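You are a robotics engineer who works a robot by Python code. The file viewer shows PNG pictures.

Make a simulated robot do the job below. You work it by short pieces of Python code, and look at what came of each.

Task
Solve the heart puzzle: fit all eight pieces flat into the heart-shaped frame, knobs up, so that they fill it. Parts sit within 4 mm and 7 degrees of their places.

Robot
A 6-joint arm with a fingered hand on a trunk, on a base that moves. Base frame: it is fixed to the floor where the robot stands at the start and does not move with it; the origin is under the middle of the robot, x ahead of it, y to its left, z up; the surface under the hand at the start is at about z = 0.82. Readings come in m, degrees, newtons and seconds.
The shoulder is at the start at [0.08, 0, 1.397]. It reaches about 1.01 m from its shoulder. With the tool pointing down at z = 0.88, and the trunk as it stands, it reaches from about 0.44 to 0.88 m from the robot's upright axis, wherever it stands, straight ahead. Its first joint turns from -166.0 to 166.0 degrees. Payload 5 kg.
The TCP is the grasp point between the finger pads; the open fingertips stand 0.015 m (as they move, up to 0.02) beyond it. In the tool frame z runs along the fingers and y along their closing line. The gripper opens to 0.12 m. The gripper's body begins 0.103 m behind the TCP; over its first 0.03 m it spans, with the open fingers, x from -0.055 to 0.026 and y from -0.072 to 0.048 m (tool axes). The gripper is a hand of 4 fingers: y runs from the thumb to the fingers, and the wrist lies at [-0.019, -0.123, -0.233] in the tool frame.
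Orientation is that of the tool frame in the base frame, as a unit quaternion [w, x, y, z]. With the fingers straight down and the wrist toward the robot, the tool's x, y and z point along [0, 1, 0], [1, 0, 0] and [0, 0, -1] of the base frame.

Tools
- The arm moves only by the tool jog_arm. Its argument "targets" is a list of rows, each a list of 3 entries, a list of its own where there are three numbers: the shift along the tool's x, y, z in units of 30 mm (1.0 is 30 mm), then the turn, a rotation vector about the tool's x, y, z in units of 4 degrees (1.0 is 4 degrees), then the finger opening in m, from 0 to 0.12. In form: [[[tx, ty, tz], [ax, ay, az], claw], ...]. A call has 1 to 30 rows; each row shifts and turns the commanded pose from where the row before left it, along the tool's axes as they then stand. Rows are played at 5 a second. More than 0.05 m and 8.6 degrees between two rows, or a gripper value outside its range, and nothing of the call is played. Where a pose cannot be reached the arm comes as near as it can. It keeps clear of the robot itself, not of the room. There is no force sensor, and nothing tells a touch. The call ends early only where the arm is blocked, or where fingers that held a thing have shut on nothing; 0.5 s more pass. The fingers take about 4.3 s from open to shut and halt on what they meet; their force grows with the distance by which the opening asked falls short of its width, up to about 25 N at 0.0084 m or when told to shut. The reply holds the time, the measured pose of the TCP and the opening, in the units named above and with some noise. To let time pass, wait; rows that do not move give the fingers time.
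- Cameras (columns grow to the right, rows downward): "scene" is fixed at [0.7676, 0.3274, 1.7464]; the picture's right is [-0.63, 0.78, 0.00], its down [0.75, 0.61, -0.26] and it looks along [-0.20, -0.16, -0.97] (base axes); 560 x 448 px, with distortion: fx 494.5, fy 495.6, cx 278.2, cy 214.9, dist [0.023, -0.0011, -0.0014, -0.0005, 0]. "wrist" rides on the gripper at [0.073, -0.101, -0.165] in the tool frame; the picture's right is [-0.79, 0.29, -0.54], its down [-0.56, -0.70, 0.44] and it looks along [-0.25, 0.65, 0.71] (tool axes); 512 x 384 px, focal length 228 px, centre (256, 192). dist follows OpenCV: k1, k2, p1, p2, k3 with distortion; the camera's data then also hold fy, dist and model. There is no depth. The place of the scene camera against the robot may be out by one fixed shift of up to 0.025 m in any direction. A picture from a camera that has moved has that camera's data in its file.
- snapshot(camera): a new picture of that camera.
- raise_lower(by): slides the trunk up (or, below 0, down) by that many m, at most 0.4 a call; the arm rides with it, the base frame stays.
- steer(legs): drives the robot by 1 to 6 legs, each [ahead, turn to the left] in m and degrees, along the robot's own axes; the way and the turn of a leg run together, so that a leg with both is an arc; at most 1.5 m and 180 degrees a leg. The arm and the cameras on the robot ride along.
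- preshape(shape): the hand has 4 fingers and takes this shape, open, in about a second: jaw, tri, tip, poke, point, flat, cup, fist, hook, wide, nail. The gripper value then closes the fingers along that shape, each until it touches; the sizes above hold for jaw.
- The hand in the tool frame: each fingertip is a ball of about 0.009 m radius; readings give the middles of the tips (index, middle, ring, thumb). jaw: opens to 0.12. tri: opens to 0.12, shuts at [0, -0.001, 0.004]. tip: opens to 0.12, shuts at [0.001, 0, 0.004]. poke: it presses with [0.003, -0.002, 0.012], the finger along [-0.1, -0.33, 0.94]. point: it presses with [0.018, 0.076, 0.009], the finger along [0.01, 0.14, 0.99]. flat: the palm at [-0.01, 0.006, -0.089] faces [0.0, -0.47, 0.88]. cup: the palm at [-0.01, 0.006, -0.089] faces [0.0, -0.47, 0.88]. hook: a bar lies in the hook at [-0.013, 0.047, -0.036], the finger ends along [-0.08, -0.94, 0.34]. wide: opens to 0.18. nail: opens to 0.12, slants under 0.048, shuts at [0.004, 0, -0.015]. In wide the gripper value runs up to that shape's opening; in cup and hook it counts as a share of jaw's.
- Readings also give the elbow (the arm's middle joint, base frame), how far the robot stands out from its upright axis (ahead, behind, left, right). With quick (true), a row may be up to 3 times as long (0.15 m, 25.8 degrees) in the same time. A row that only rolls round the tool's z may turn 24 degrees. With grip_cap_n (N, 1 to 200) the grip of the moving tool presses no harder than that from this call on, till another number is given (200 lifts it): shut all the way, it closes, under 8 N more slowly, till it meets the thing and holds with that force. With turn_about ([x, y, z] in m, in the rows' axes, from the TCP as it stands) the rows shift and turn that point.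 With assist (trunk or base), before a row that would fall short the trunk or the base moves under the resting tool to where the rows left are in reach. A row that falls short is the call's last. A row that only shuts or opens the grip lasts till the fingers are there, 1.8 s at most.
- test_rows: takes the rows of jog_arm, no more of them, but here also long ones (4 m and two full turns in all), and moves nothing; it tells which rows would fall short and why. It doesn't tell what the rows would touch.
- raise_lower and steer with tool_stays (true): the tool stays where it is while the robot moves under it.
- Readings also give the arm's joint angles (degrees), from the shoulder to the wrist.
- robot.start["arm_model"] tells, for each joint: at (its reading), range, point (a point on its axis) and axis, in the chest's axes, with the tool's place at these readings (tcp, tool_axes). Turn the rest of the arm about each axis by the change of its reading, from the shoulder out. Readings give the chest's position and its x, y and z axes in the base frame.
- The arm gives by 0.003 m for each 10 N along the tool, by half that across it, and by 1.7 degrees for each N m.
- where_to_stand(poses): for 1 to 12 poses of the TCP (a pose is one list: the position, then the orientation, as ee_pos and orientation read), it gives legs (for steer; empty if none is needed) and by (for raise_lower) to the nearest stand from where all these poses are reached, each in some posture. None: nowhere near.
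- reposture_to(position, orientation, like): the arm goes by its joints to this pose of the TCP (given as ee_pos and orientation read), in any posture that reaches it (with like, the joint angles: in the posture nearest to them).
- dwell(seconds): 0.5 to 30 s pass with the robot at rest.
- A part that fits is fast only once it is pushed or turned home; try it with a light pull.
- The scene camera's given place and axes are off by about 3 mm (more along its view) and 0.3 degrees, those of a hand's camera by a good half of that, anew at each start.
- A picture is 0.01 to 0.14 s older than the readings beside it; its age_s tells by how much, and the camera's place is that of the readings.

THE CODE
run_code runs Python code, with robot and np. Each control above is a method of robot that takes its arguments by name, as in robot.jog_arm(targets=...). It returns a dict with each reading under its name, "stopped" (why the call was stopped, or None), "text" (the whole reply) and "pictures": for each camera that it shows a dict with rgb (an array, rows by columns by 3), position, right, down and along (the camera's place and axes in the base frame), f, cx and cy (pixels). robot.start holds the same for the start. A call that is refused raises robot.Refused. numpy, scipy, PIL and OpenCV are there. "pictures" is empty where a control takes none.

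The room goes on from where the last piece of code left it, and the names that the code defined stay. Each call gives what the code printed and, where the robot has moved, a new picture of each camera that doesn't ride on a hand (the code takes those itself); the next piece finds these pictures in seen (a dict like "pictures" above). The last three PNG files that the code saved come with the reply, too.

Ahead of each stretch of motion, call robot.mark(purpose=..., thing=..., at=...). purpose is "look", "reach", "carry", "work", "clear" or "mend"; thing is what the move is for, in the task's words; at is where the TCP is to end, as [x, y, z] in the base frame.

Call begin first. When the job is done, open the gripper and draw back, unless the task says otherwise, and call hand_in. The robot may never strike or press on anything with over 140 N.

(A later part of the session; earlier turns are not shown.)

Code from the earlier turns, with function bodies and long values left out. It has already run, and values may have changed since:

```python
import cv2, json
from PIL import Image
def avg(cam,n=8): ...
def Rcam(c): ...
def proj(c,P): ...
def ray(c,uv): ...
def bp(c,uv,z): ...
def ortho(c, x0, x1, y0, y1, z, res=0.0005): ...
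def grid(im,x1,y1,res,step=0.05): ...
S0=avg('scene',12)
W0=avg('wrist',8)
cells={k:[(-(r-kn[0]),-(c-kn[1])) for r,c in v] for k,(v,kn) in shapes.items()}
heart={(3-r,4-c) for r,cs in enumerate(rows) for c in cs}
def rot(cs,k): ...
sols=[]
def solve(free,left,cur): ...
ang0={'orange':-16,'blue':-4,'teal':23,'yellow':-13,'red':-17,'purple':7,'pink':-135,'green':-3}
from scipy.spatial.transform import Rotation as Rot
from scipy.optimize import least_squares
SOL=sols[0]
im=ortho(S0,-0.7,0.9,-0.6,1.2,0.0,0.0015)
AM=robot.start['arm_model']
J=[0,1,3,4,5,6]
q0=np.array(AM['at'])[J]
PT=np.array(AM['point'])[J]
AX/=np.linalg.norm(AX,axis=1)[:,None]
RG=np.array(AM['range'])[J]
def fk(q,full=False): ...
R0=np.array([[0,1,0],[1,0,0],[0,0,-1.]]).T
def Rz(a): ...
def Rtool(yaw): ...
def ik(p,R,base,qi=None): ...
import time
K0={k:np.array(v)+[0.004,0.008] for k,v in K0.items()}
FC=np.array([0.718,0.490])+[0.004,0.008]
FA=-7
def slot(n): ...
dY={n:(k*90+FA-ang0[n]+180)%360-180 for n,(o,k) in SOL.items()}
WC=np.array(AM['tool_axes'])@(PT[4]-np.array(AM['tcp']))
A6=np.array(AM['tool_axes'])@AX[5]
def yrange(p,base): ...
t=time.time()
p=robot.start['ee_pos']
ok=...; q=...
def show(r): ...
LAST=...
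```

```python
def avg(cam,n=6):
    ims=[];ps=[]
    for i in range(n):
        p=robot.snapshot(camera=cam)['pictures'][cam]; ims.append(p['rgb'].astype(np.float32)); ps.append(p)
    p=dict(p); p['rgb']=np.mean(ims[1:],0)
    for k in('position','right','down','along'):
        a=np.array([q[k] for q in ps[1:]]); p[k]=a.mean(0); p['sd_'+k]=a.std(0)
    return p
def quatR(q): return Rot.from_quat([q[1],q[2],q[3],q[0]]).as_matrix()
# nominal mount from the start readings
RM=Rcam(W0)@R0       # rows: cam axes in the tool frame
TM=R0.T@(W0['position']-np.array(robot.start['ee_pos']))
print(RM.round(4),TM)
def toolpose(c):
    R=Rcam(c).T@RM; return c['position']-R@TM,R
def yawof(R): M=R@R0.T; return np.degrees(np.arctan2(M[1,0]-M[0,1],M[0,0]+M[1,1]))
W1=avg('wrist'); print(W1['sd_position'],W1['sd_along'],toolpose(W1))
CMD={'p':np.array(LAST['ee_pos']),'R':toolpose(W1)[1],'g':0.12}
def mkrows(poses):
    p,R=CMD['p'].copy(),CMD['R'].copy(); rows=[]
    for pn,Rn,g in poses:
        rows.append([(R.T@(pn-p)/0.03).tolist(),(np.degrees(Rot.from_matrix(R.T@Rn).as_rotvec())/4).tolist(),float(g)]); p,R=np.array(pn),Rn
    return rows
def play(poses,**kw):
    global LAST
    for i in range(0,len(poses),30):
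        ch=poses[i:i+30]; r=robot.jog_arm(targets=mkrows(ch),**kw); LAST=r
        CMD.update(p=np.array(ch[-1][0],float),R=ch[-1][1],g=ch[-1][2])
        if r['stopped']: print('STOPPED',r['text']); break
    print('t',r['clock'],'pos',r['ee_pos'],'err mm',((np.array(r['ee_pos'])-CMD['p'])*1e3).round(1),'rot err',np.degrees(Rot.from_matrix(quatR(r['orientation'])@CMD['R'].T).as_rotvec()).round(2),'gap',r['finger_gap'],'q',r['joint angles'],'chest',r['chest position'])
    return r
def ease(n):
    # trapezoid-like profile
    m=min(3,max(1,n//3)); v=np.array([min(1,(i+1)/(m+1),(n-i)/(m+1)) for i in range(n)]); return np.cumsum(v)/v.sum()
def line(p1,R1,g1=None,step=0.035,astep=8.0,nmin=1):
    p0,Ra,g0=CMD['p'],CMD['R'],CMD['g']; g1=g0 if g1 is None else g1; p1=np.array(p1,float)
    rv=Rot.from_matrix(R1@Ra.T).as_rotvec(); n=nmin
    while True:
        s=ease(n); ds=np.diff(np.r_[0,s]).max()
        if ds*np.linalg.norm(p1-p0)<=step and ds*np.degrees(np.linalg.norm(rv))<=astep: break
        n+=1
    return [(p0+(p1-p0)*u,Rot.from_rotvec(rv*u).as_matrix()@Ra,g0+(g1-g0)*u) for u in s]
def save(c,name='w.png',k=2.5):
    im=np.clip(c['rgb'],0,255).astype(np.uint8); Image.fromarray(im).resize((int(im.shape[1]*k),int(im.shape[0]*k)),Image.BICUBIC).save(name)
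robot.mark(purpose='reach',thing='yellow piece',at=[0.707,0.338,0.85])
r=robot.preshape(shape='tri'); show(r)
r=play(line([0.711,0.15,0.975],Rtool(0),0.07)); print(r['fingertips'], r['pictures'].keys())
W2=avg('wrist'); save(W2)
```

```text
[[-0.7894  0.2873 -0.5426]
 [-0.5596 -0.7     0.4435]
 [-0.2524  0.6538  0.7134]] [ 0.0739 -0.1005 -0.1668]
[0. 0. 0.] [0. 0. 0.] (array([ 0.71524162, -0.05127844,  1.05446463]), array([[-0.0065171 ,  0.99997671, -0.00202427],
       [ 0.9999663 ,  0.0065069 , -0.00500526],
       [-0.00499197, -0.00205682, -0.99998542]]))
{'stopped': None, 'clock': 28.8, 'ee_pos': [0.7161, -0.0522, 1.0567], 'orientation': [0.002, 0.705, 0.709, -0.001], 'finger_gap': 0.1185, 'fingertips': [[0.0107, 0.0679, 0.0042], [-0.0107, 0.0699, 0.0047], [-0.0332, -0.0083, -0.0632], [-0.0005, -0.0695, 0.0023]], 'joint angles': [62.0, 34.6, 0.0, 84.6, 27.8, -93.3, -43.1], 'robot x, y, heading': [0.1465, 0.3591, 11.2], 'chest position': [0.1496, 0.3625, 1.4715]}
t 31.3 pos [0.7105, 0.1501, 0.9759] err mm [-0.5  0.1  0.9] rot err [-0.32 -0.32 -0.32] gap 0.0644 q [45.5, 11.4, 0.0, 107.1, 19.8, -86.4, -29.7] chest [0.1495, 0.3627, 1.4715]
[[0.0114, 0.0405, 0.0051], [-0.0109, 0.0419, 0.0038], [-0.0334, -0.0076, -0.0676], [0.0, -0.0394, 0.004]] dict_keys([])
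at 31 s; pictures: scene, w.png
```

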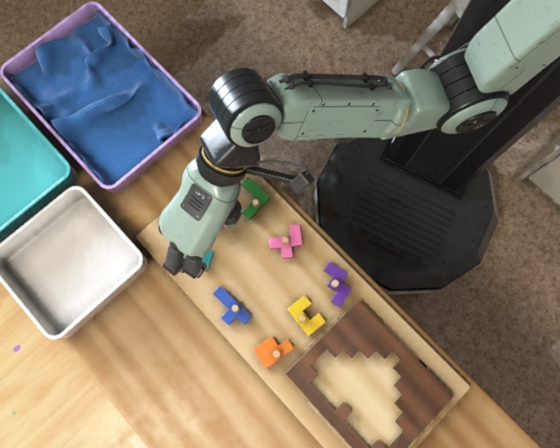

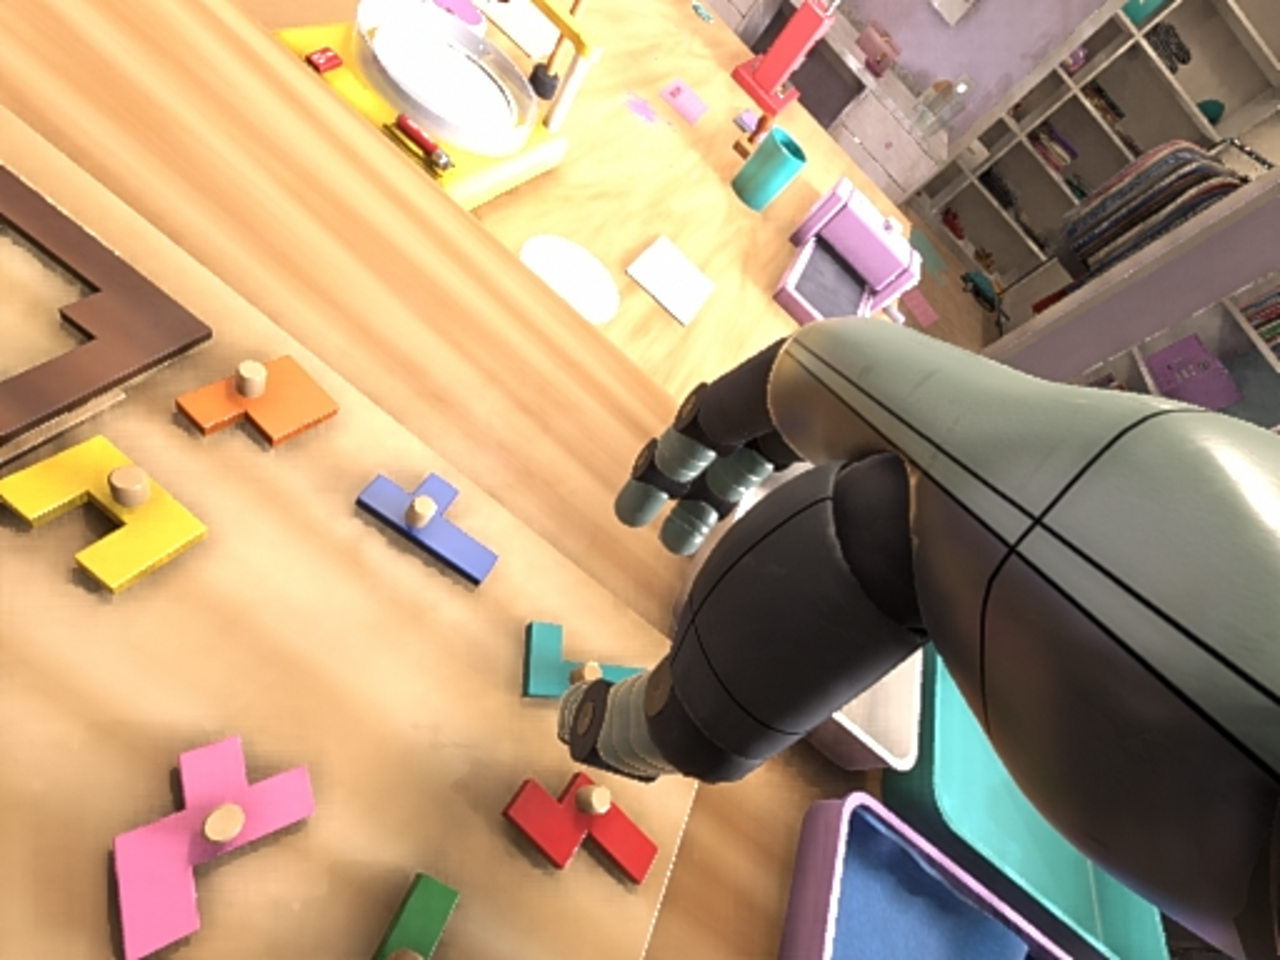

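```python
W0['ee']=(np.array(robot.start['ee_pos']),quatR(robot.start['orientation']))
W1['ee']=(np.array([0.716, -0.0524, 1.0566]),quatR([0.002, 0.705, 0.709, -0.001]))
W2['ee']=(np.array(LAST['ee_pos']),quatR(LAST['orientation']))
for W in(W0,W1,W2):
    p,R=W['ee']; print(W['position'],(R.T@(W['position']-p)).round(4),np.degrees(Rot.from_matrix((Rcam(W)@R).T@RM).as_rotvec()).round(2),W.get('sd_position'))
r=robot.snapshot(camera='wrist'); print(r['text']); print({k:v for k,v in r['pictures']['wrist'].items() if k!='rgb'})
print(LAST['text'])
import os; print(os.listdir('.'))
```

```text
[0.612  0.0181 1.2227] [ 0.0739 -0.1005 -0.1668] [-0. -0.  0.] None
[0.6146 0.0228 1.2211] [ 0.0751 -0.1007 -0.165 ] [ 0.2  -0.04 -0.05] [0. 0. 0.]
[0.6104 0.224  1.1384] [ 0.0724 -0.0996 -0.1635] [0.09 0.17 0.  ] [0.00000000e+00 2.77555756e-17 0.00000000e+00]
taken
{'position': array([0.6104, 0.224 , 1.1384]), 'right': array([ 0.2806, -0.7895,  0.5458]), 'down': array([-0.7015, -0.5569, -0.4449]), 'along': array([ 0.6552, -0.258 , -0.7101]), 'f': 228.1, 'cx': 256.0, 'cy': 192.0, 'age_s': 0.037}
clock: 31.3
ee_pos: [0.7105, 0.1501, 0.9759]
orientation: [0.004, 0.709, 0.705, 0.0]
finger_gap: 0.0644
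shape: tri
fingertips: [[0.0114, 0.0405, 0.0051], [-0.0109, 0.0419, 0.0038], [-0.0334, -0.0076, -0.0676], [0.0, -0.0394, 0.004]]
joint angles: [45.5, 11.4, 0.0, 107.1, 19.8, -86.4, -29.7]
elbow: [0.3288, 0.3074, 1.0831]
joints allow a turn about the tool's z of: [110.0, -70.0]
trunk travel left (down, up): [-0.75, 0.09]
robot x, y, heading: [0.1465, 0.3591, 11.2]
stands out: [0.591, 0.296, 0.338, 0.379]
chest position: [0.1495, 0.3627, 1.4715]
chest axes: [[0.9812, 0.193, 0.0], [-0.193, 0.9812, 0.0], [0.0, -0.0001, 1.0]]
['now.json', '.link', '.new', '.mark', 's.png', 'w.png', '.shown', 'printed.txt', 'pics', 'ow.png', 'o.png']
at 31 s; pictures: none, as the robot has not moved
```

```python
def crop(c,u0,u1,v0,v1,name,k=None,interp=Image.BICUBIC):
    im=np.clip(c['rgb'],0,255).astype(np.uint8)[v0:v1,u0:u1]; k=k or int(min(1400/(u1-u0),1100/(v1-v0)))
    Image.fromarray(im).resize((im.shape[1]*k,im.shape[0]*k),interp).save(name)
crop(W2,0,150,100,245,'a.png'); crop(W2,30,280,230,384,'b.png')
```

```text
at 31 s; pictures: a.png, b.png
```

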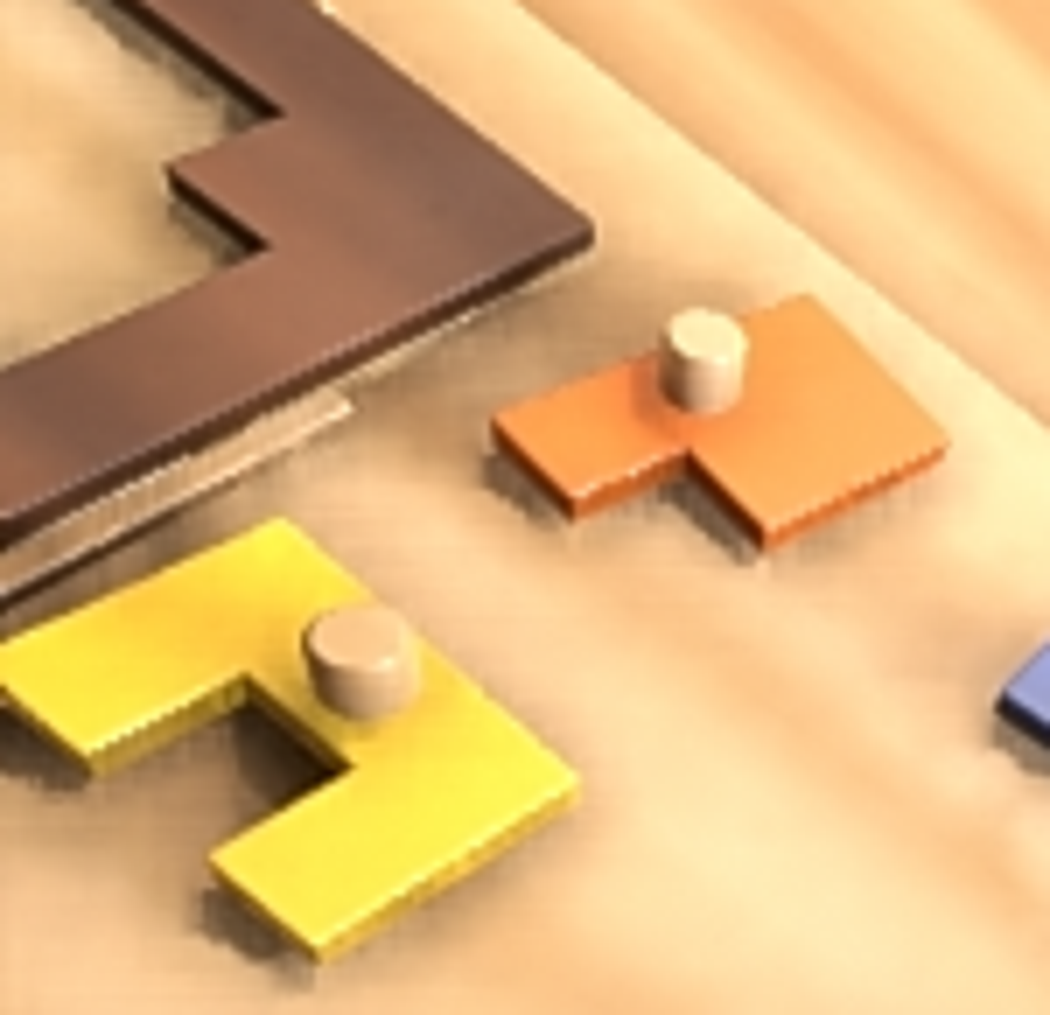

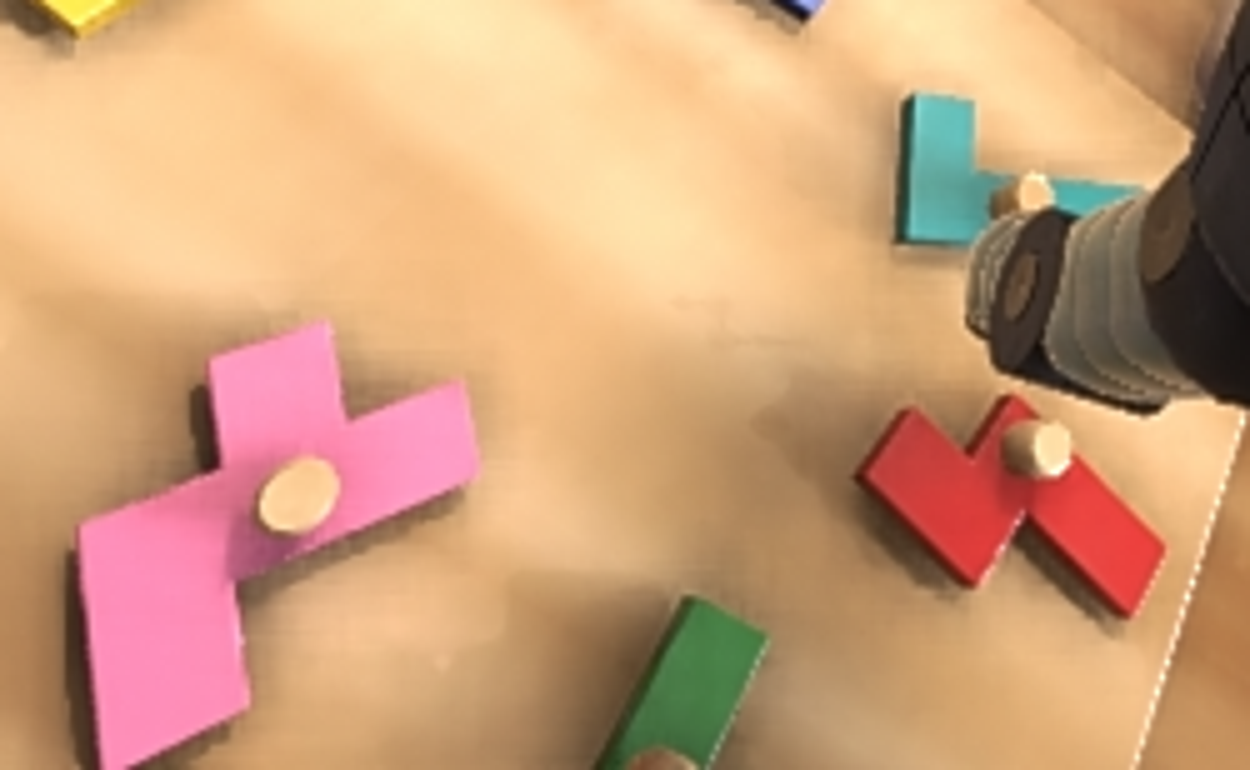

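```python
from scipy import ndimage as ndi
def outline(cs):
    S=set(cs); E={}
    for x,y in S:
        if (x+1,y) not in S: E[(x+.5,y-.5)]=(x+.5,y+.5)
        if (x,y+1) not in S: E[(x+.5,y+.5)]=(x-.5,y+.5)
        if (x-1,y) not in S: E[(x-.5,y+.5)]=(x-.5,y-.5)
        if (x,y-1) not in S: E[(x-.5,y-.5)]=(x+.5,y-.5)
    v=[min(E)]
    while E[v[-1]]!=v[0]: v.append(E[v[-1]])
    v=np.array(v); d0=v-np.roll(v,1,0); d1=np.roll(v,-1,0)-v
    k=np.abs((d0*d1).sum(1))<.5; v,d0,d1=v[k],d0[k],d1[k]
    nrm=lambda d:np.c_[d[:,1],-d[:,0]]
    return v,nrm(d0)+nrm(d1),nrm(d1)
cells['frame']=sorted(heart)
OL={n:outline(c) for n,c in cells.items()}
G=dict(c=0.02,e=0.0005,ef=0.0005,h=0.006,hf=0.006,z0=0.828,kr=0.0065,kh=0.015)
def poly(n,G):
    v,o,_=OL[n]; return v*G['c']+o*(G['ef'] if n=='frame' else -G['e'])
def inpoly(P,xy):
    x,y=xy[:,0,None],xy[:,1,None]; A=P; B=np.roll(P,-1,0)
    return ((((A[:,1]>y)!=(B[:,1]>y))&(x<A[:,0])).sum(1)%2)==1
def flatpose(n,x,y,a,G=None):
    G=G or globals()['G']; return (np.array([x,y,G['z0']+(G['hf'] if n=='frame' else G['h'])]),Rz(a))
def occluded(P,o,objs,G,skip=None,mg=0.0015):
    occ=np.zeros(len(P),bool)
    for n,(p,R) in objs.items():
        Pl=(P-p)@R; ol=(o-p)@R; d=ol-Pl; h=G['hf'] if n=='frame' else G['h']; pl=poly(n,G)
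        if n!=skip and n!='frame': pl=pl+OL[n][1]*mg
        for z in np.linspace(-h,0,4):
            t=(z-Pl[:,2])/d[:,2]; xy=(Pl+d*t[:,None])[:,:2]; ins=inpoly(pl,xy)
            if n=='frame': ins=~ins&(abs(xy[:,0])<0.094)&(abs(xy[:,1])<0.114)
            occ|=ins&((z-Pl[:,2])>0.0019)
        if n!='frame':
            for z in np.linspace(0,G['kh'],6):
                t=(z-Pl[:,2])/d[:,2]; xy=(Pl+d*t[:,None])[:,:2]
                occ|=(np.linalg.norm(xy,axis=1)<G['kr']+0.0025)&(t>-1e-3)
    return occ
def handmask(c):
    if 'mask' in c: return c['mask']
    im=cv2.GaussianBlur(c['rgb'],(0,0),0.8); R_,G_,B_=im[...,0],im[...,1],im[...,2]
    mx=im.max(2); mn=im.min(2)
    m=((R_-G_)<0.05*mx+7)&((mx-mn)<0.30*mx+6)&(mx<235)&(B_-G_<14)
    m=cv2.morphologyEx(m.astype(np.uint8),cv2.MORPH_CLOSE,np.ones((3,3),np.uint8))
    m=cv2.morphologyEx(m,cv2.MORPH_OPEN,cv2.getStructuringElement(2,(7,7)))
    m=cv2.morphologyEx(m,cv2.MORPH_CLOSE,cv2.getStructuringElement(2,(9,9)))
    m=cv2.dilate(m,cv2.getStructuringElement(2,(9,9)))
    c['mask']=m>0; return c['mask']
def samples(n,ds=0.0015,end=0.0025):
    v,o,nr=OL[n]; out=[]
    for i in range(len(v)):
        a,b=v[i],v[(i+1)%len(v)]; L=np.linalg.norm(b-a)*0.02
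        for t in np.linspace(end/L,1-end/L,int(L/ds)-2): out.append([*(a+(b-a)*t),*nr[i]])
    return np.array(out)
SM={n:samples(n) for n in cells}
def locpts(n,S,lev,G):
    return np.c_[S[:,:2]*G['c']+S[:,2:4]*(G['ef'] if n=='frame' else -G['e']),-lev*(G['hf'] if n=='frame' else G['h'])]
def measure(c,n,objs,G,rng=3.0,bottom=True):
    p,R=objs[n]; S=SM[n]; o=np.array(c['position']); sg=-1 if n=='frame' else 1
    N3=np.c_[S[:,2:4]*sg,np.zeros(len(S))]@R.T; T3=np.c_[-S[:,3],S[:,2],np.zeros(len(S))]@R.T
    Pt=locpts(n,S,np.zeros(len(S)),G)@R.T+p; Pb=locpts(n,S,np.ones(len(S)),G)@R.T+p
    if (((Pt-o)@Rcam(c)[2])<0.03).any(): return None
    ut=proj(c,Pt); tt=proj(c,Pt+T3*1e-3)-ut; tt/=np.linalg.norm(tt,axis=1)[:,None]
    nn=np.c_[tt[:,1],-tt[:,0]]; nn*=np.sign((nn*(proj(c,Pt+N3*1e-3)-ut)).sum(1))[:,None]
    ub=proj(c,Pb); wd=((ub-ut)*nn).sum(1)
    H,W=c['rgb'].shape[:2]; M=handmask(c); out=[]
    ss=np.arange(-rng-1.5,rng+1.51,0.25)
    for lev,u,P in((0,ut,Pt),(1,ub,Pb)):
        if lev and not bottom: continue
        ok=(u[:,0]>4)&(u[:,0]<W-5)&(u[:,1]>4)&(u[:,1]<H-5)
        if lev: ok&=wd>2.2
        ok&=~M[np.clip(u[:,1].round().astype(int),0,H-1),np.clip(u[:,0].round().astype(int),0,W-1)]
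        ok&=~occluded(P+N3*2e-4,o,objs,G,skip=n)
        I=np.where(ok)[0]
        if not len(I): continue
        pr=0
        for dt in(-0.8,0,0.8):
            xy=(u[I,None]+ss[None,:,None]*nn[I,None]+dt*tt[I,None]).astype(np.float32)
            pr=pr+cv2.remap(c['rgb'].astype(np.float32),xy[...,0],xy[...,1],cv2.INTER_CUBIC)/3
        d=ndi.gaussian_filter1d(pr,2.0,axis=1,order=1)*4; g=np.linalg.norm(d,axis=2)
        for j,i in enumerate(I):
            gg=g[j].copy()
            lo,hi=-rng,rng
            if wd[i]>2.2 and rng<3.5:
                if lev: lo=max(lo,-wd[i]*0.55)
                else: hi=min(hi,wd[i]*0.55)
            k=np.where((gg[1:-1]>gg[:-2])&(gg[1:-1]>=gg[2:])&(ss[1:-1]>=lo)&(ss[1:-1]<=hi)&(gg[1:-1]>10))[0]+1
            if not len(k): continue
            k=k[np.argmax(gg[k]*np.exp(-0.5*(ss[k]/rng)**2))]
            s=ss[k]+0.25*0.5*(gg[k-1]-gg[k+1])/(gg[k-1]-2*gg[k]+gg[k+1])
            w=min(1,gg[k]/35); l=lev
            if lev: w*=0.5
            elif 0.3<wd[i]<=2.2: w*=0.4; l=0.25
            out.append([*S[i],l,*(u[i]+s*nn[i]),*nn[i],w,wd[i]])
    return np.array(out) if len(out)>4 else None
def resid(c,n,pose,m,G):
    P=locpts(n,m,m[:,4],G)@pose[1].T+pose[0]
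    return ((proj(c,P)-m[:,5:7])*m[:,7:9]).sum(1)
def movecam(c,dp,dr):
    c2=dict(c); R=Rcam(c)@Rot.from_rotvec(dr).as_matrix().T
    c2.update(position=np.array(c['position'])+dp,right=R[0],down=R[1],along=R[2]); return c2
def overlay(c,objs,name,box=None,ms=None,k=None,extra=None):
    H,W=c['rgb'].shape[:2]; u0,u1,v0,v1=box or(0,W,0,H); k=k or min(1400/(u1-u0),1100/(v1-v0))
    im=np.clip(c['rgb'],0,255).astype(np.uint8)[v0:v1,u0:u1]; im=cv2.resize(im,None,fx=k,fy=k,interpolation=cv2.INTER_CUBIC)
    T=lambda uv:np.clip(((uv-[u0,v0]+.5)*k-.5)*16,-1e6,1e6).round().astype(np.int32)
    for oo,col in((objs,(0,255,255)),(extra or {},(255,255,255))):
      for n,(p,R) in oo.items():
        P=np.c_[poly(n,G),np.zeros(len(OL[n][0]))]@R.T+p
        if ((P-c['position'])@Rcam(c)[2]).min()<0.03: continue
        cv2.polylines(im,[T(proj(c,P))],True,col,1,cv2.LINE_AA,4)
        if n!='frame':
            a=np.linspace(0,6.283,24)
            for z in(0,G['kh']): cv2.polylines(im,[T(proj(c,np.c_[G['kr']*np.cos(a),G['kr']*np.sin(a),a*0+z]@R.T+p))],True,(0,0,255),1,cv2.LINE_AA,4)
    for m in (ms or []):
        if m is not None:
            for q in T(m[:,5:7]): cv2.circle(im,tuple(int(x) for x in q),16,(0,0,0),-1,cv2.LINE_AA,4)
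    Image.fromarray(im).save(name)
def fit2d(c,n,x,objs,rngs=(8,5,3,2)):
    x=np.array(x,float); objs=dict(objs)
    for rng in rngs:
        objs[n]=flatpose(n,*x); m=measure(c,n,objs,G,rng,bottom=False)
        if m is None: return None,None,None
        r=least_squares(lambda x:resid(c,n,flatpose(n,*x),m,G)*m[:,9],x,loss='cauchy',f_scale=rng/6,x_scale=[1e-3,1e-3,1]); x=r.x
    return x,m,np.median(abs(r.fun))
X={n:np.array([*K0[n],ang0[n]]) for n in K0}; X['frame']=np.array([*FC,FA])
objs={n:flatpose(n,*x) for n,x in X.items()}
S0['mask']=np.zeros(S0['rgb'].shape[:2],bool)
for nm,c in(('S0',movecam(S0,np.array([.004,.008,0]),np.zeros(3))),('W0',W0),('W1',W1),('W2',W2)):
    o2={};ms=[]
    for n in X:
        x,m,e=fit2d(c,n,X[n],objs)
        if x is not None: print(nm,n,x.round(4),len(m),round(e,2)); o2[n]=flatpose(n,*x); ms.append(m)
    if nm=='S0': overlay(c,o2,'a.png',(150,470,160,448),ms); XS={n:np.r_[p[:2],np.degrees(np.arctan2(R[1,0],R[0,0]))] for n,(p,R) in o2.items()}
    if nm=='W2': overlay(c,o2,'b.png',(0,300,60,384),ms)
```

```text
S0 orange [  0.7826   0.3404 -16.0257] 118 0.21
S0 blue [ 0.7687  0.2344 -4.5613] 140 0.18
S0 teal [ 0.7335  0.1074 22.8103] 140 0.16
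S0 yellow [  0.7077   0.3375 -12.8573] 137 0.53
S0 red [  0.6768   0.0801 -21.1973] 120 0.44
S0 purple [0.6198 0.3463 6.0245] 136 0.3
S0 pink [   0.6144    0.2255 -134.689 ] 128 0.16
S0 green [ 0.5887  0.1369 -2.3458] 103 0.2
S0 frame [ 0.72    0.4976 -7.6617] 369 0.31
W0 blue [ 0.7697  0.2356 -3.8188] 114 0.09
W0 teal [ 0.7355  0.1117 22.2954] 62 0.09
W0 red [  0.6813   0.0836 -15.6775] 125 0.16
W1 blue [ 0.7678  0.2322 -4.0043] 107 0.07
W1 teal [ 0.7341  0.1128 22.4477] 64 0.07
W1 red [  0.68     0.0848 -15.4587] 123 0.1
W2 orange [  0.7844   0.3365 -15.9747] 106 0.16
W2 blue [ 0.7705  0.2307 -4.1192] 141 0.07
W2 teal [ 0.7359  0.1047 22.3484] 107 0.12
W2 yellow [  0.7085   0.3333 -12.8247] 123 0.19
W2 red [  0.6809   0.0756 -16.0301] 129 0.1
W2 pink [   0.616     0.2215 -135.2992] 132 0.6
W2 green [ 0.5966  0.1326 -4.0198] 41 0.2
W2 frame [ 0.7253  0.4923 -6.7682] 74 0.12
at 31 s; pictures: a.png, b.png
```

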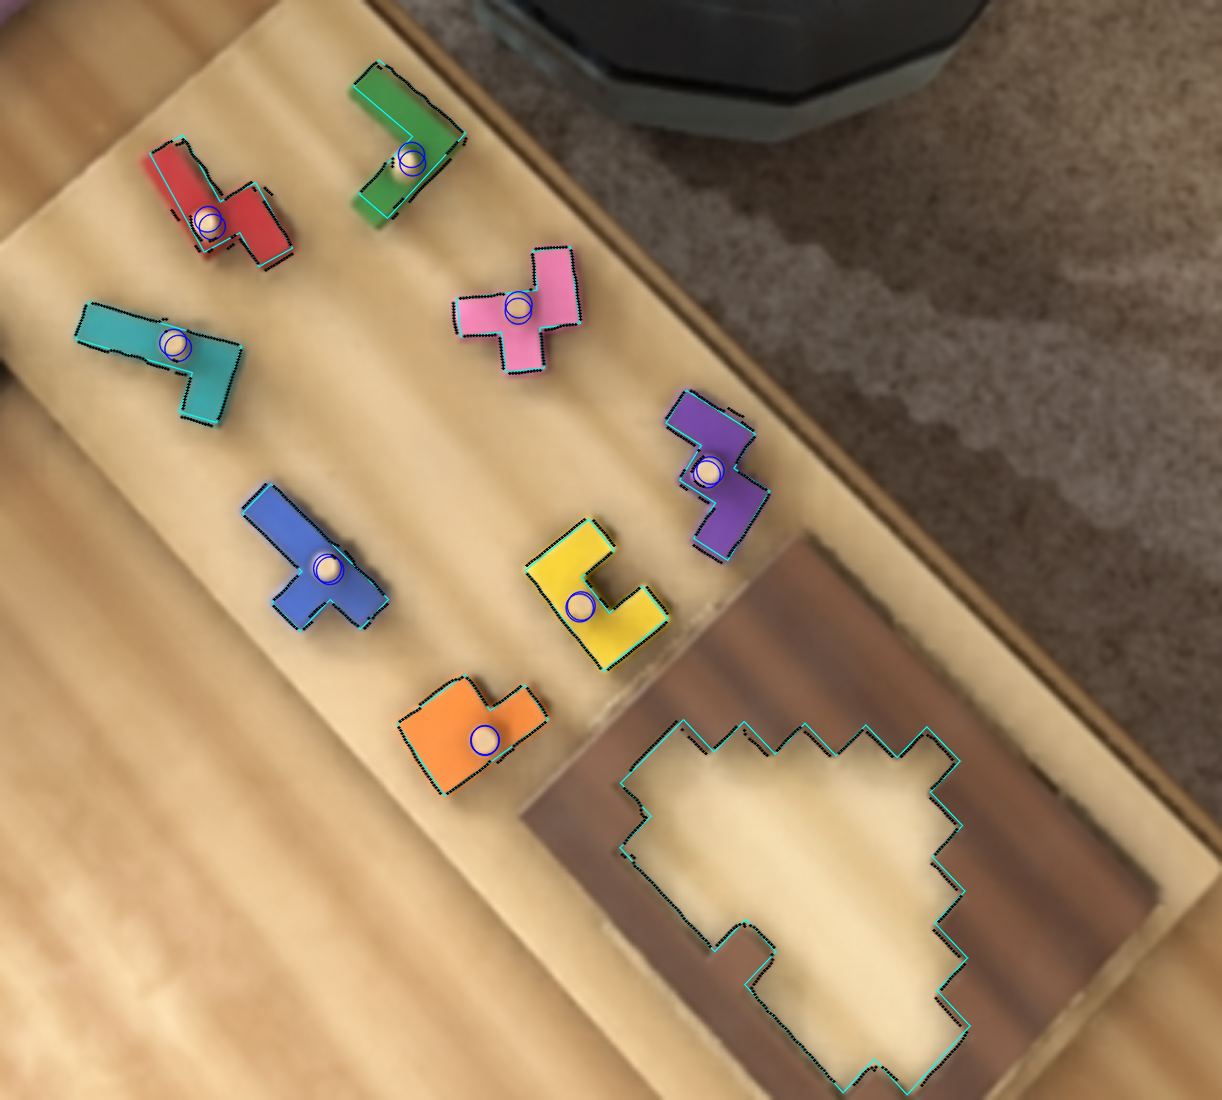

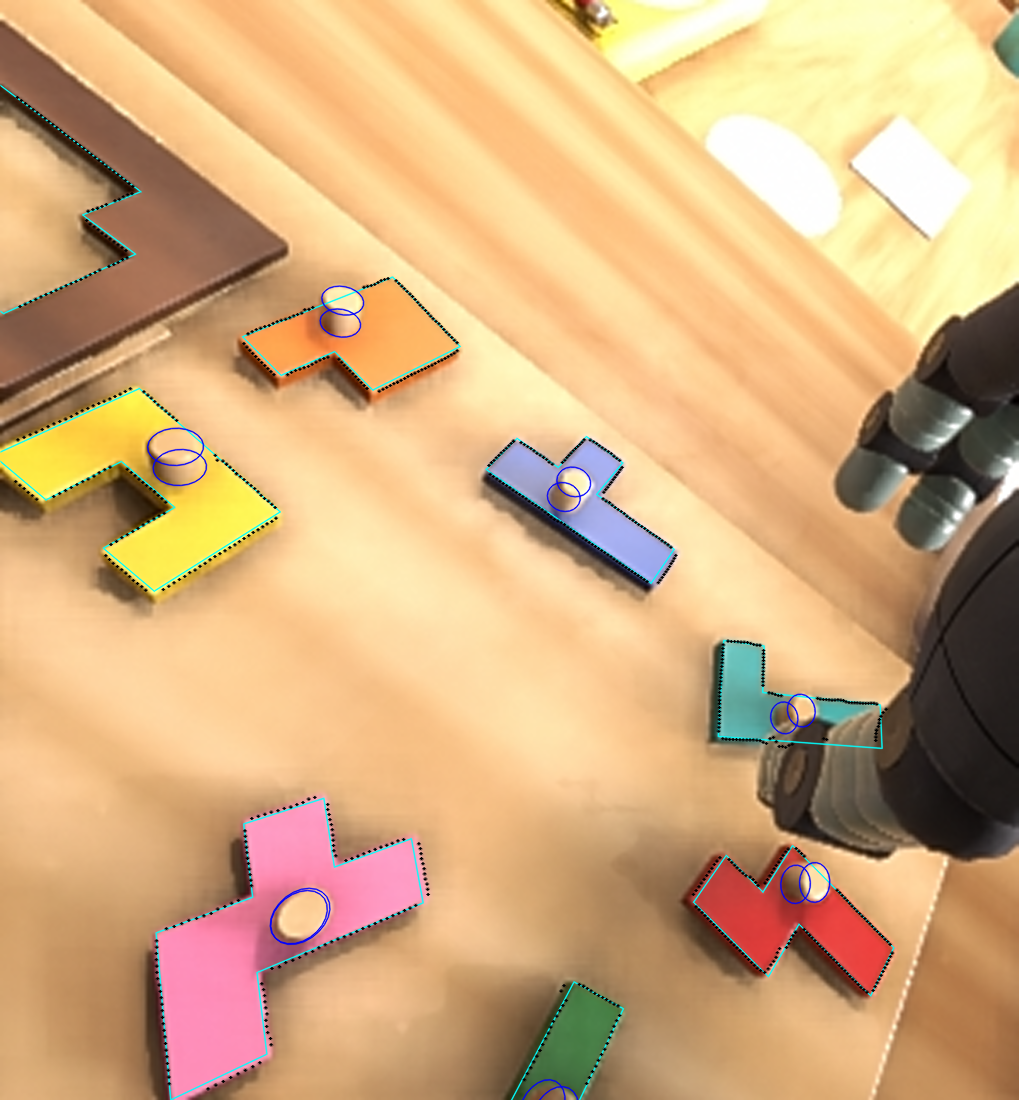

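```python
MOUNT=np.zeros(6); TMN=np.array([0.0733,-0.1007,-0.165])
def camfrom(c,ee=None,mount=None):
    mount=MOUNT if mount is None else mount; p,R=ee or c['ee']
    Rc=RM@Rot.from_rotvec(mount[3:]).as_matrix().T@R.T; c2=dict(c)
    c2.update(position=p+R@(TMN+mount[:3]),right=Rc[0],down=Rc[1],along=Rc[2]); return c2
def setmask(c,tips):
    c.pop('mask',None); m=handmask(c).astype(np.uint8); ct=camfrom(c,(np.zeros(3),np.eye(3))); tips=np.array(tips); c['tips']=tips
    m2=np.zeros_like(m)
    def caps(a,b,ra,rb):
        for t in np.linspace(0,1,12):
            P=a+(b-a)*t; d=np.linalg.norm(P-ct['position']); uv=proj(ct,P); cv2.circle(m2,(int(round(uv[0])),int(round(uv[1]))),int(228*(ra+(rb-ra)*t)/d+2.5),1,-1)
    for i in(0,1):
        k=np.array([tips[i][0],0.5*tips[i][1]+0.038,-0.03]); caps(tips[i],k,0.0095,0.013); caps(k,np.array([tips[i][0],0.03,-0.09]),0.014,0.016)
    k=np.array([0,0.7*tips[3][1]-0.02,-0.03]); caps(tips[3],k,0.0105,0.0145); caps(k,np.array([0,-0.04,-0.09]),0.0145,0.022)
    cv2.fillPoly(m2,[np.array([[300,120],[512,140],[512,384],[440,384],[330,290],[270,240]])],1)
    near=cv2.dilate(m2,cv2.getStructuringElement(2,(25,25)))
    c['mask']=((m&near)|m2)>0
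setmask(W0,robot.start['fingertips']); setmask(W1,robot.start['fingertips']); setmask(W2,LAST['fingertips'])
X={'orange':[0.7844,0.3365,-16],'blue':[0.7705,0.2307,-4.1],'teal':[0.7359,0.1047,22.35],'yellow':[0.7085,0.3333,-12.8],'red':[0.6809,0.0756,-16],'pink':[0.616,0.2215,-135.3],'green':[0.5966,0.1326,-3],'frame':[0.7225,0.4935,-7.3],'purple':[0.6215,0.3423,6]}
X={k:np.array(v) for k,v in X.items()}
allp=list(X)
VIEWS=[dict(c=W0,names=['blue','teal','red'],d=np.array([0,-0.006,0,0,0,0.])),dict(c=W1,names=['blue','teal','red'],d=np.array([0,-0.005,0,0,0,0.])),dict(c=W2,names=[n for n in allp if n!='purple'],d=np.zeros(6)),dict(c=S0,names=allp,d=np.array([0.006,0.004,0,0,0,0]),scene=True)]
def vcam(v,d=None,mount=None):
    d=v['d'] if d is None else d
    if v.get('scene'): return movecam(v['c'],d[:3],d[3:])
    p,R=v['c']['ee']; return camfrom(v['c'],(p+d[:3],Rot.from_rotvec(d[3:]).as_matrix()@R),mount)
def bundle(rngs=(5,3,2),keys=('z0','c','e','h','hf','ef'),sp=0.0007,sr=0.25,verbose=True):
    global MOUNT
    for rng in rngs:
        objs={n:flatpose(n,*X[n]) for n in X}
        for v in VIEWS:
            c=vcam(v); oo={n:objs[n] for n in v['names']}; oo.update(v.get('occ',{})); v['m']={n:measure(c,n,oo,G,rng,bottom=rng<3.5) for n in v['names']}
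        x0=np.r_[[G[k] for k in keys],MOUNT,np.concatenate([X[n]*[1,1,1e-3] for n in allp]),np.concatenate([v['d'] for v in VIEWS]),0.0,0.0]
        nk=len(keys)
        def unpack(x):
            g=dict(G); g.update(zip(keys,x[:nk])); return g,x[nk:nk+6],{n:x[nk+6+3*i:nk+9+3*i]*[1,1,1e3] for i,n in enumerate(allp)},x[nk+6+3*len(allp):-2].reshape(-1,6)
        def f(x):
            g,mo,xx,ds=unpack(x); out=[]
            for v,d in zip(VIEWS,ds):
                c=vcam(v,d,mo); gg=g
                if v.get('scene'): gg=dict(g); gg['e']+=x[-2]; gg['ef']+=x[-1]
                for n,m in v['m'].items():
                    if m is None: continue
                    r=resid(c,n,flatpose(n,*xx[n],g),m,gg)/0.25; r=np.sign(r)*np.sqrt(np.log1p(r*r))
                    out.append(r*m[:,9]*(0.2 if v.get('scene') else 0.45))
                out.append(d/([0.015]*3+[0.005]*3) if v.get('scene') else d/([sp]*3+[np.radians(sr)]*3))
            out.append(mo/([0.002]*3+[0.003]*3)); out.append([(g['ef']-0.0005)/0.001,(g['hf']-g['h'])/0.002])
            return np.concatenate(out)
        r=least_squares(f,x0,x_scale=1e-3,max_nfev=25); g,MOUNT,xx,ds=unpack(r.x); G.update(g); X.update(xx)
        for v,d in zip(VIEWS,ds): v['d']=d
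    sd=np.sqrt(np.diag(np.linalg.pinv(r.jac.T@r.jac)))
    if verbose:
        print({k:(round(G[k]*1e3,2),round(s*1e3,2)) for k,s in zip(keys,sd)}); print('mount',(MOUNT[:3]*1e3).round(2),np.degrees(MOUNT[3:]).round(2),(sd[nk:nk+3]*1e3).round(2))
        for v in VIEWS: print('view',(v['d'][:3]*1e3).round(2),np.degrees(v['d'][3:]).round(2))
        for n in X: print(n,X[n].round(4))
bundle((6,4,3,2))
objs={n:flatpose(n,*X[n]) for n in X}
c=vcam(VIEWS[2]); c['rgb']=c['rgb']*(1-0.3*c['mask'][...,None])
overlay(c,objs,'b.png',(0,340,60,384),list(VIEWS[2]['m'].values()))
overlay(vcam(VIEWS[3]),objs,'a.png',(150,470,160,448),list(VIEWS[3]['m'].values()))
```

```text
{'z0': (np.float64(20459.57), np.float64(376.5)), 'c': (np.float64(19.95), np.float64(0.09)), 'e': (np.float64(0.55), np.float64(0.04)), 'h': (np.float64(-19613.82), np.float64(376.49)), 'hf': (np.float64(-19613.0), np.float64(376.44)), 'ef': (np.float64(-0.07), np.float64(0.38))}
mount [ 0.08 -0.01 -0.26] [-0.05  0.02  0.01] [1.98 1.98 1.98]
view [-0.15  0.05  0.33] [ 0.18 -0.08 -0.01]
view [-0.22  0.08  0.22] [-0.    0.15 -0.05]
view [ 0.38 -0.13 -0.52] [-0.13 -0.16  0.03]
view [ -0.74  -0.4  -15.51] [ 0.04 -0.04  0.26]
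orange [  0.7779   0.3322 -16.0826]
blue [ 0.765   0.2295 -3.8013]
teal [ 0.732   0.1079 22.7912]
yellow [  0.7051   0.3292 -12.7397]
red [  0.6794   0.0809 -16.3713]
pink [   0.6165    0.2209 -134.3867]
green [ 0.5965  0.1348 -2.9552]
frame [ 0.7164  0.4849 -7.0184]
purple [0.6216 0.3377 6.1924]
at 31 s; pictures: b.png, a.png
```

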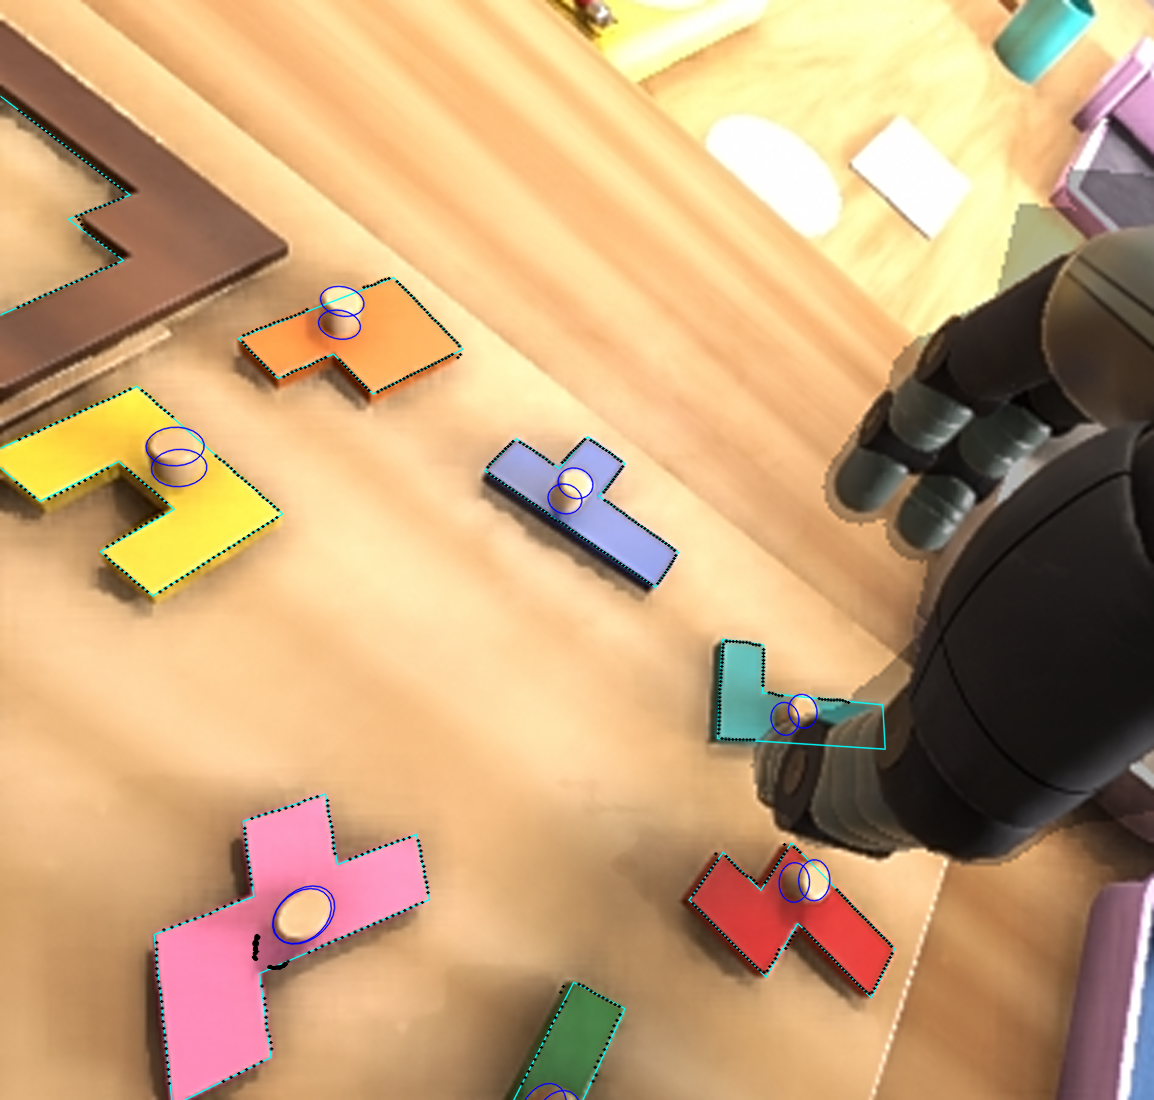

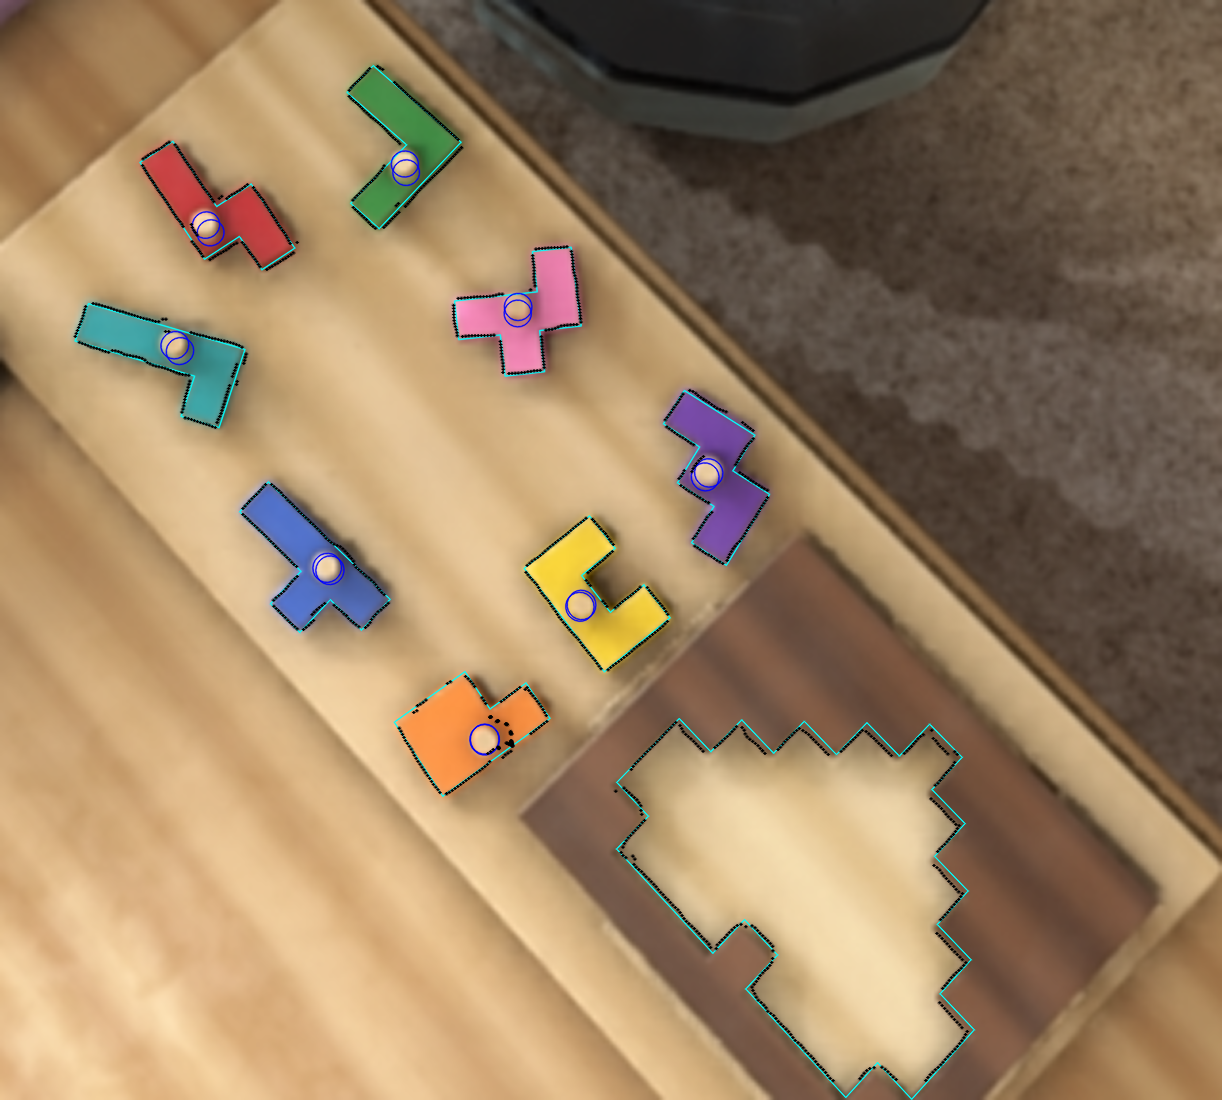

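```python
def bundle(rngs=(5,3,2),keys=('z0','c','e','h','hf','ef'),sp=0.0007,sr=0.25,verbose=True):
    global MOUNT
    for rng in rngs:
        objs={n:flatpose(n,*X[n]) for n in X}
        for v in VIEWS:
            c=vcam(v); oo={n:objs[n] for n in v['names']}; oo.update(v.get('occ',{})); v['m']={n:measure(c,n,oo,G,rng,bottom=rng<3.5) for n in v['names']}
        x0=np.r_[[G[k] for k in keys],MOUNT,np.concatenate([X[n]*[1,1,1e-3] for n in allp]),np.concatenate([v['d'] for v in VIEWS]),0.0,0.0]
        nk=len(keys)
        def unpack(x):
            g=dict(G); g.update(zip(keys,x[:nk])); return g,x[nk:nk+6],{n:x[nk+6+3*i:nk+9+3*i]*[1,1,1e3] for i,n in enumerate(allp)},x[nk+6+3*len(allp):-2].reshape(-1,6)
        def f(x):
            g,mo,xx,ds=unpack(x); out=[]
            for v,d in zip(VIEWS,ds):
                c=vcam(v,d,mo); gg=g
                if v.get('scene'): gg=dict(g); gg['e']+=x[-2]; gg['ef']+=x[-1]
                for n,m in v['m'].items():
                    if m is None: continue
                    r=resid(c,n,flatpose(n,*xx[n],g),m,gg)/0.25; r=np.sign(r)*np.sqrt(np.log1p(r*r))
                    out.append(r*m[:,9]*(0.15 if v.get('scene') else 0.45))
                out.append(d/([0.015]*3+[0.005]*3) if v.get('scene') else d/([sp]*3+[np.radians(sr)]*3))
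            out.append(mo/([0.002]*3+[0.003]*3)); out.append([(g['ef']-0.0005)/0.001,(g['hf']-g['h'])/0.002,(g['h']-0.006)/0.002])
            return np.concatenate(out)
        r=least_squares(f,x0,x_scale=1e-3,max_nfev=20); g,MOUNT,xx,ds=unpack(r.x); G.update(g); X.update(xx)
        for v,d in zip(VIEWS,ds): v['d']=d
    sd=np.sqrt(np.diag(np.linalg.pinv(r.jac.T@r.jac)))
    if verbose:
        print({k:'%.2f+-%.2f'%(G[k]*1e3,s*1e3) for k,s in zip(keys,sd)}); print('mount',(MOUNT[:3]*1e3).round(2),np.degrees(MOUNT[3:]).round(2),(sd[nk:nk+3]*1e3).round(2))
        for v in VIEWS: print('view',(v['d'][:3]*1e3).round(2),np.degrees(v['d'][3:]).round(2))
        for n in X: print(n,X[n].round(4))
np.set_printoptions(suppress=True,linewidth=160)
G.update(z0=0.8398,h=0.006,hf=0.006,ef=0.0005); X['frame']+=[0.001,0,0]
bundle((3.4,3,2))
assert 0.83<G['z0']<0.848
r=play(line([*X['yellow'][:2],0.895],Rtool(15),0.032)); print(r['fingertips'])
def wview():
    c=avg('wrist'); c['ee']=(np.array(LAST['ee_pos']),quatR(LAST['orientation'])); c['cmd']=(CMD['p'].copy(),CMD['R'].copy()); c['rep']=(c['position'].copy(),Rcam(c)); c['q']=LAST['joint angles']; setmask(c,LAST['fingertips']); return c
W3=wview(); overlay(camfrom(W3),{n:flatpose(n,*X[n]) for n in X},'w.png')
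```

```text
{'z0': '842.91+-2.68', 'c': '19.95+-0.10', 'e': '0.57+-0.05', 'h': '2.89+-0.81', 'hf': '6.60+-0.52', 'ef': '0.30+-0.49'}
mount [ 0.06 -0.01 -0.25] [-0.07  0.05  0.  ] [1.98 1.98 1.98]
view [-0.07  0.04  0.24] [ 0.2  -0.08 -0.03]
view [-0.32 -0.05 -0.01] [ 0.04  0.09 -0.06]
view [ 0.39  0.01 -0.2 ] [-0.13 -0.16  0.09]
view [ -0.07  -0.35 -15.24] [ 0.08 -0.03  0.23]
orange [  0.7782   0.3331 -15.9103]
blue [ 0.7653  0.2299 -3.7818]
teal [ 0.7322  0.1082 22.8606]
yellow [  0.7052   0.3297 -12.8183]
red [  0.6797   0.0812 -16.4326]
pink [   0.6166    0.221  -134.3316]
green [ 0.5968  0.136  -3.9496]
frame [ 0.7177  0.4839 -7.0142]
purple [0.6221 0.3383 6.0848]
t 33.4 pos [0.7068, 0.3313, 0.8948] err mm [ 1.6  1.6 -0.2] rot err [ 0.09 -0.07 -0.3 ] gap 0.034 q [26.2, 0.4, 0.0, 106.8, 18.2, -74.8, -29.4] chest [0.1496, 0.3627, 1.4715]
[[0.0104, 0.0233, 0.0046], [-0.0114, 0.0237, 0.0045], [-0.0334, -0.0076, -0.0676], [-0.0002, -0.0251, 0.0027]]
at 33 s; pictures: scene, w.png
```

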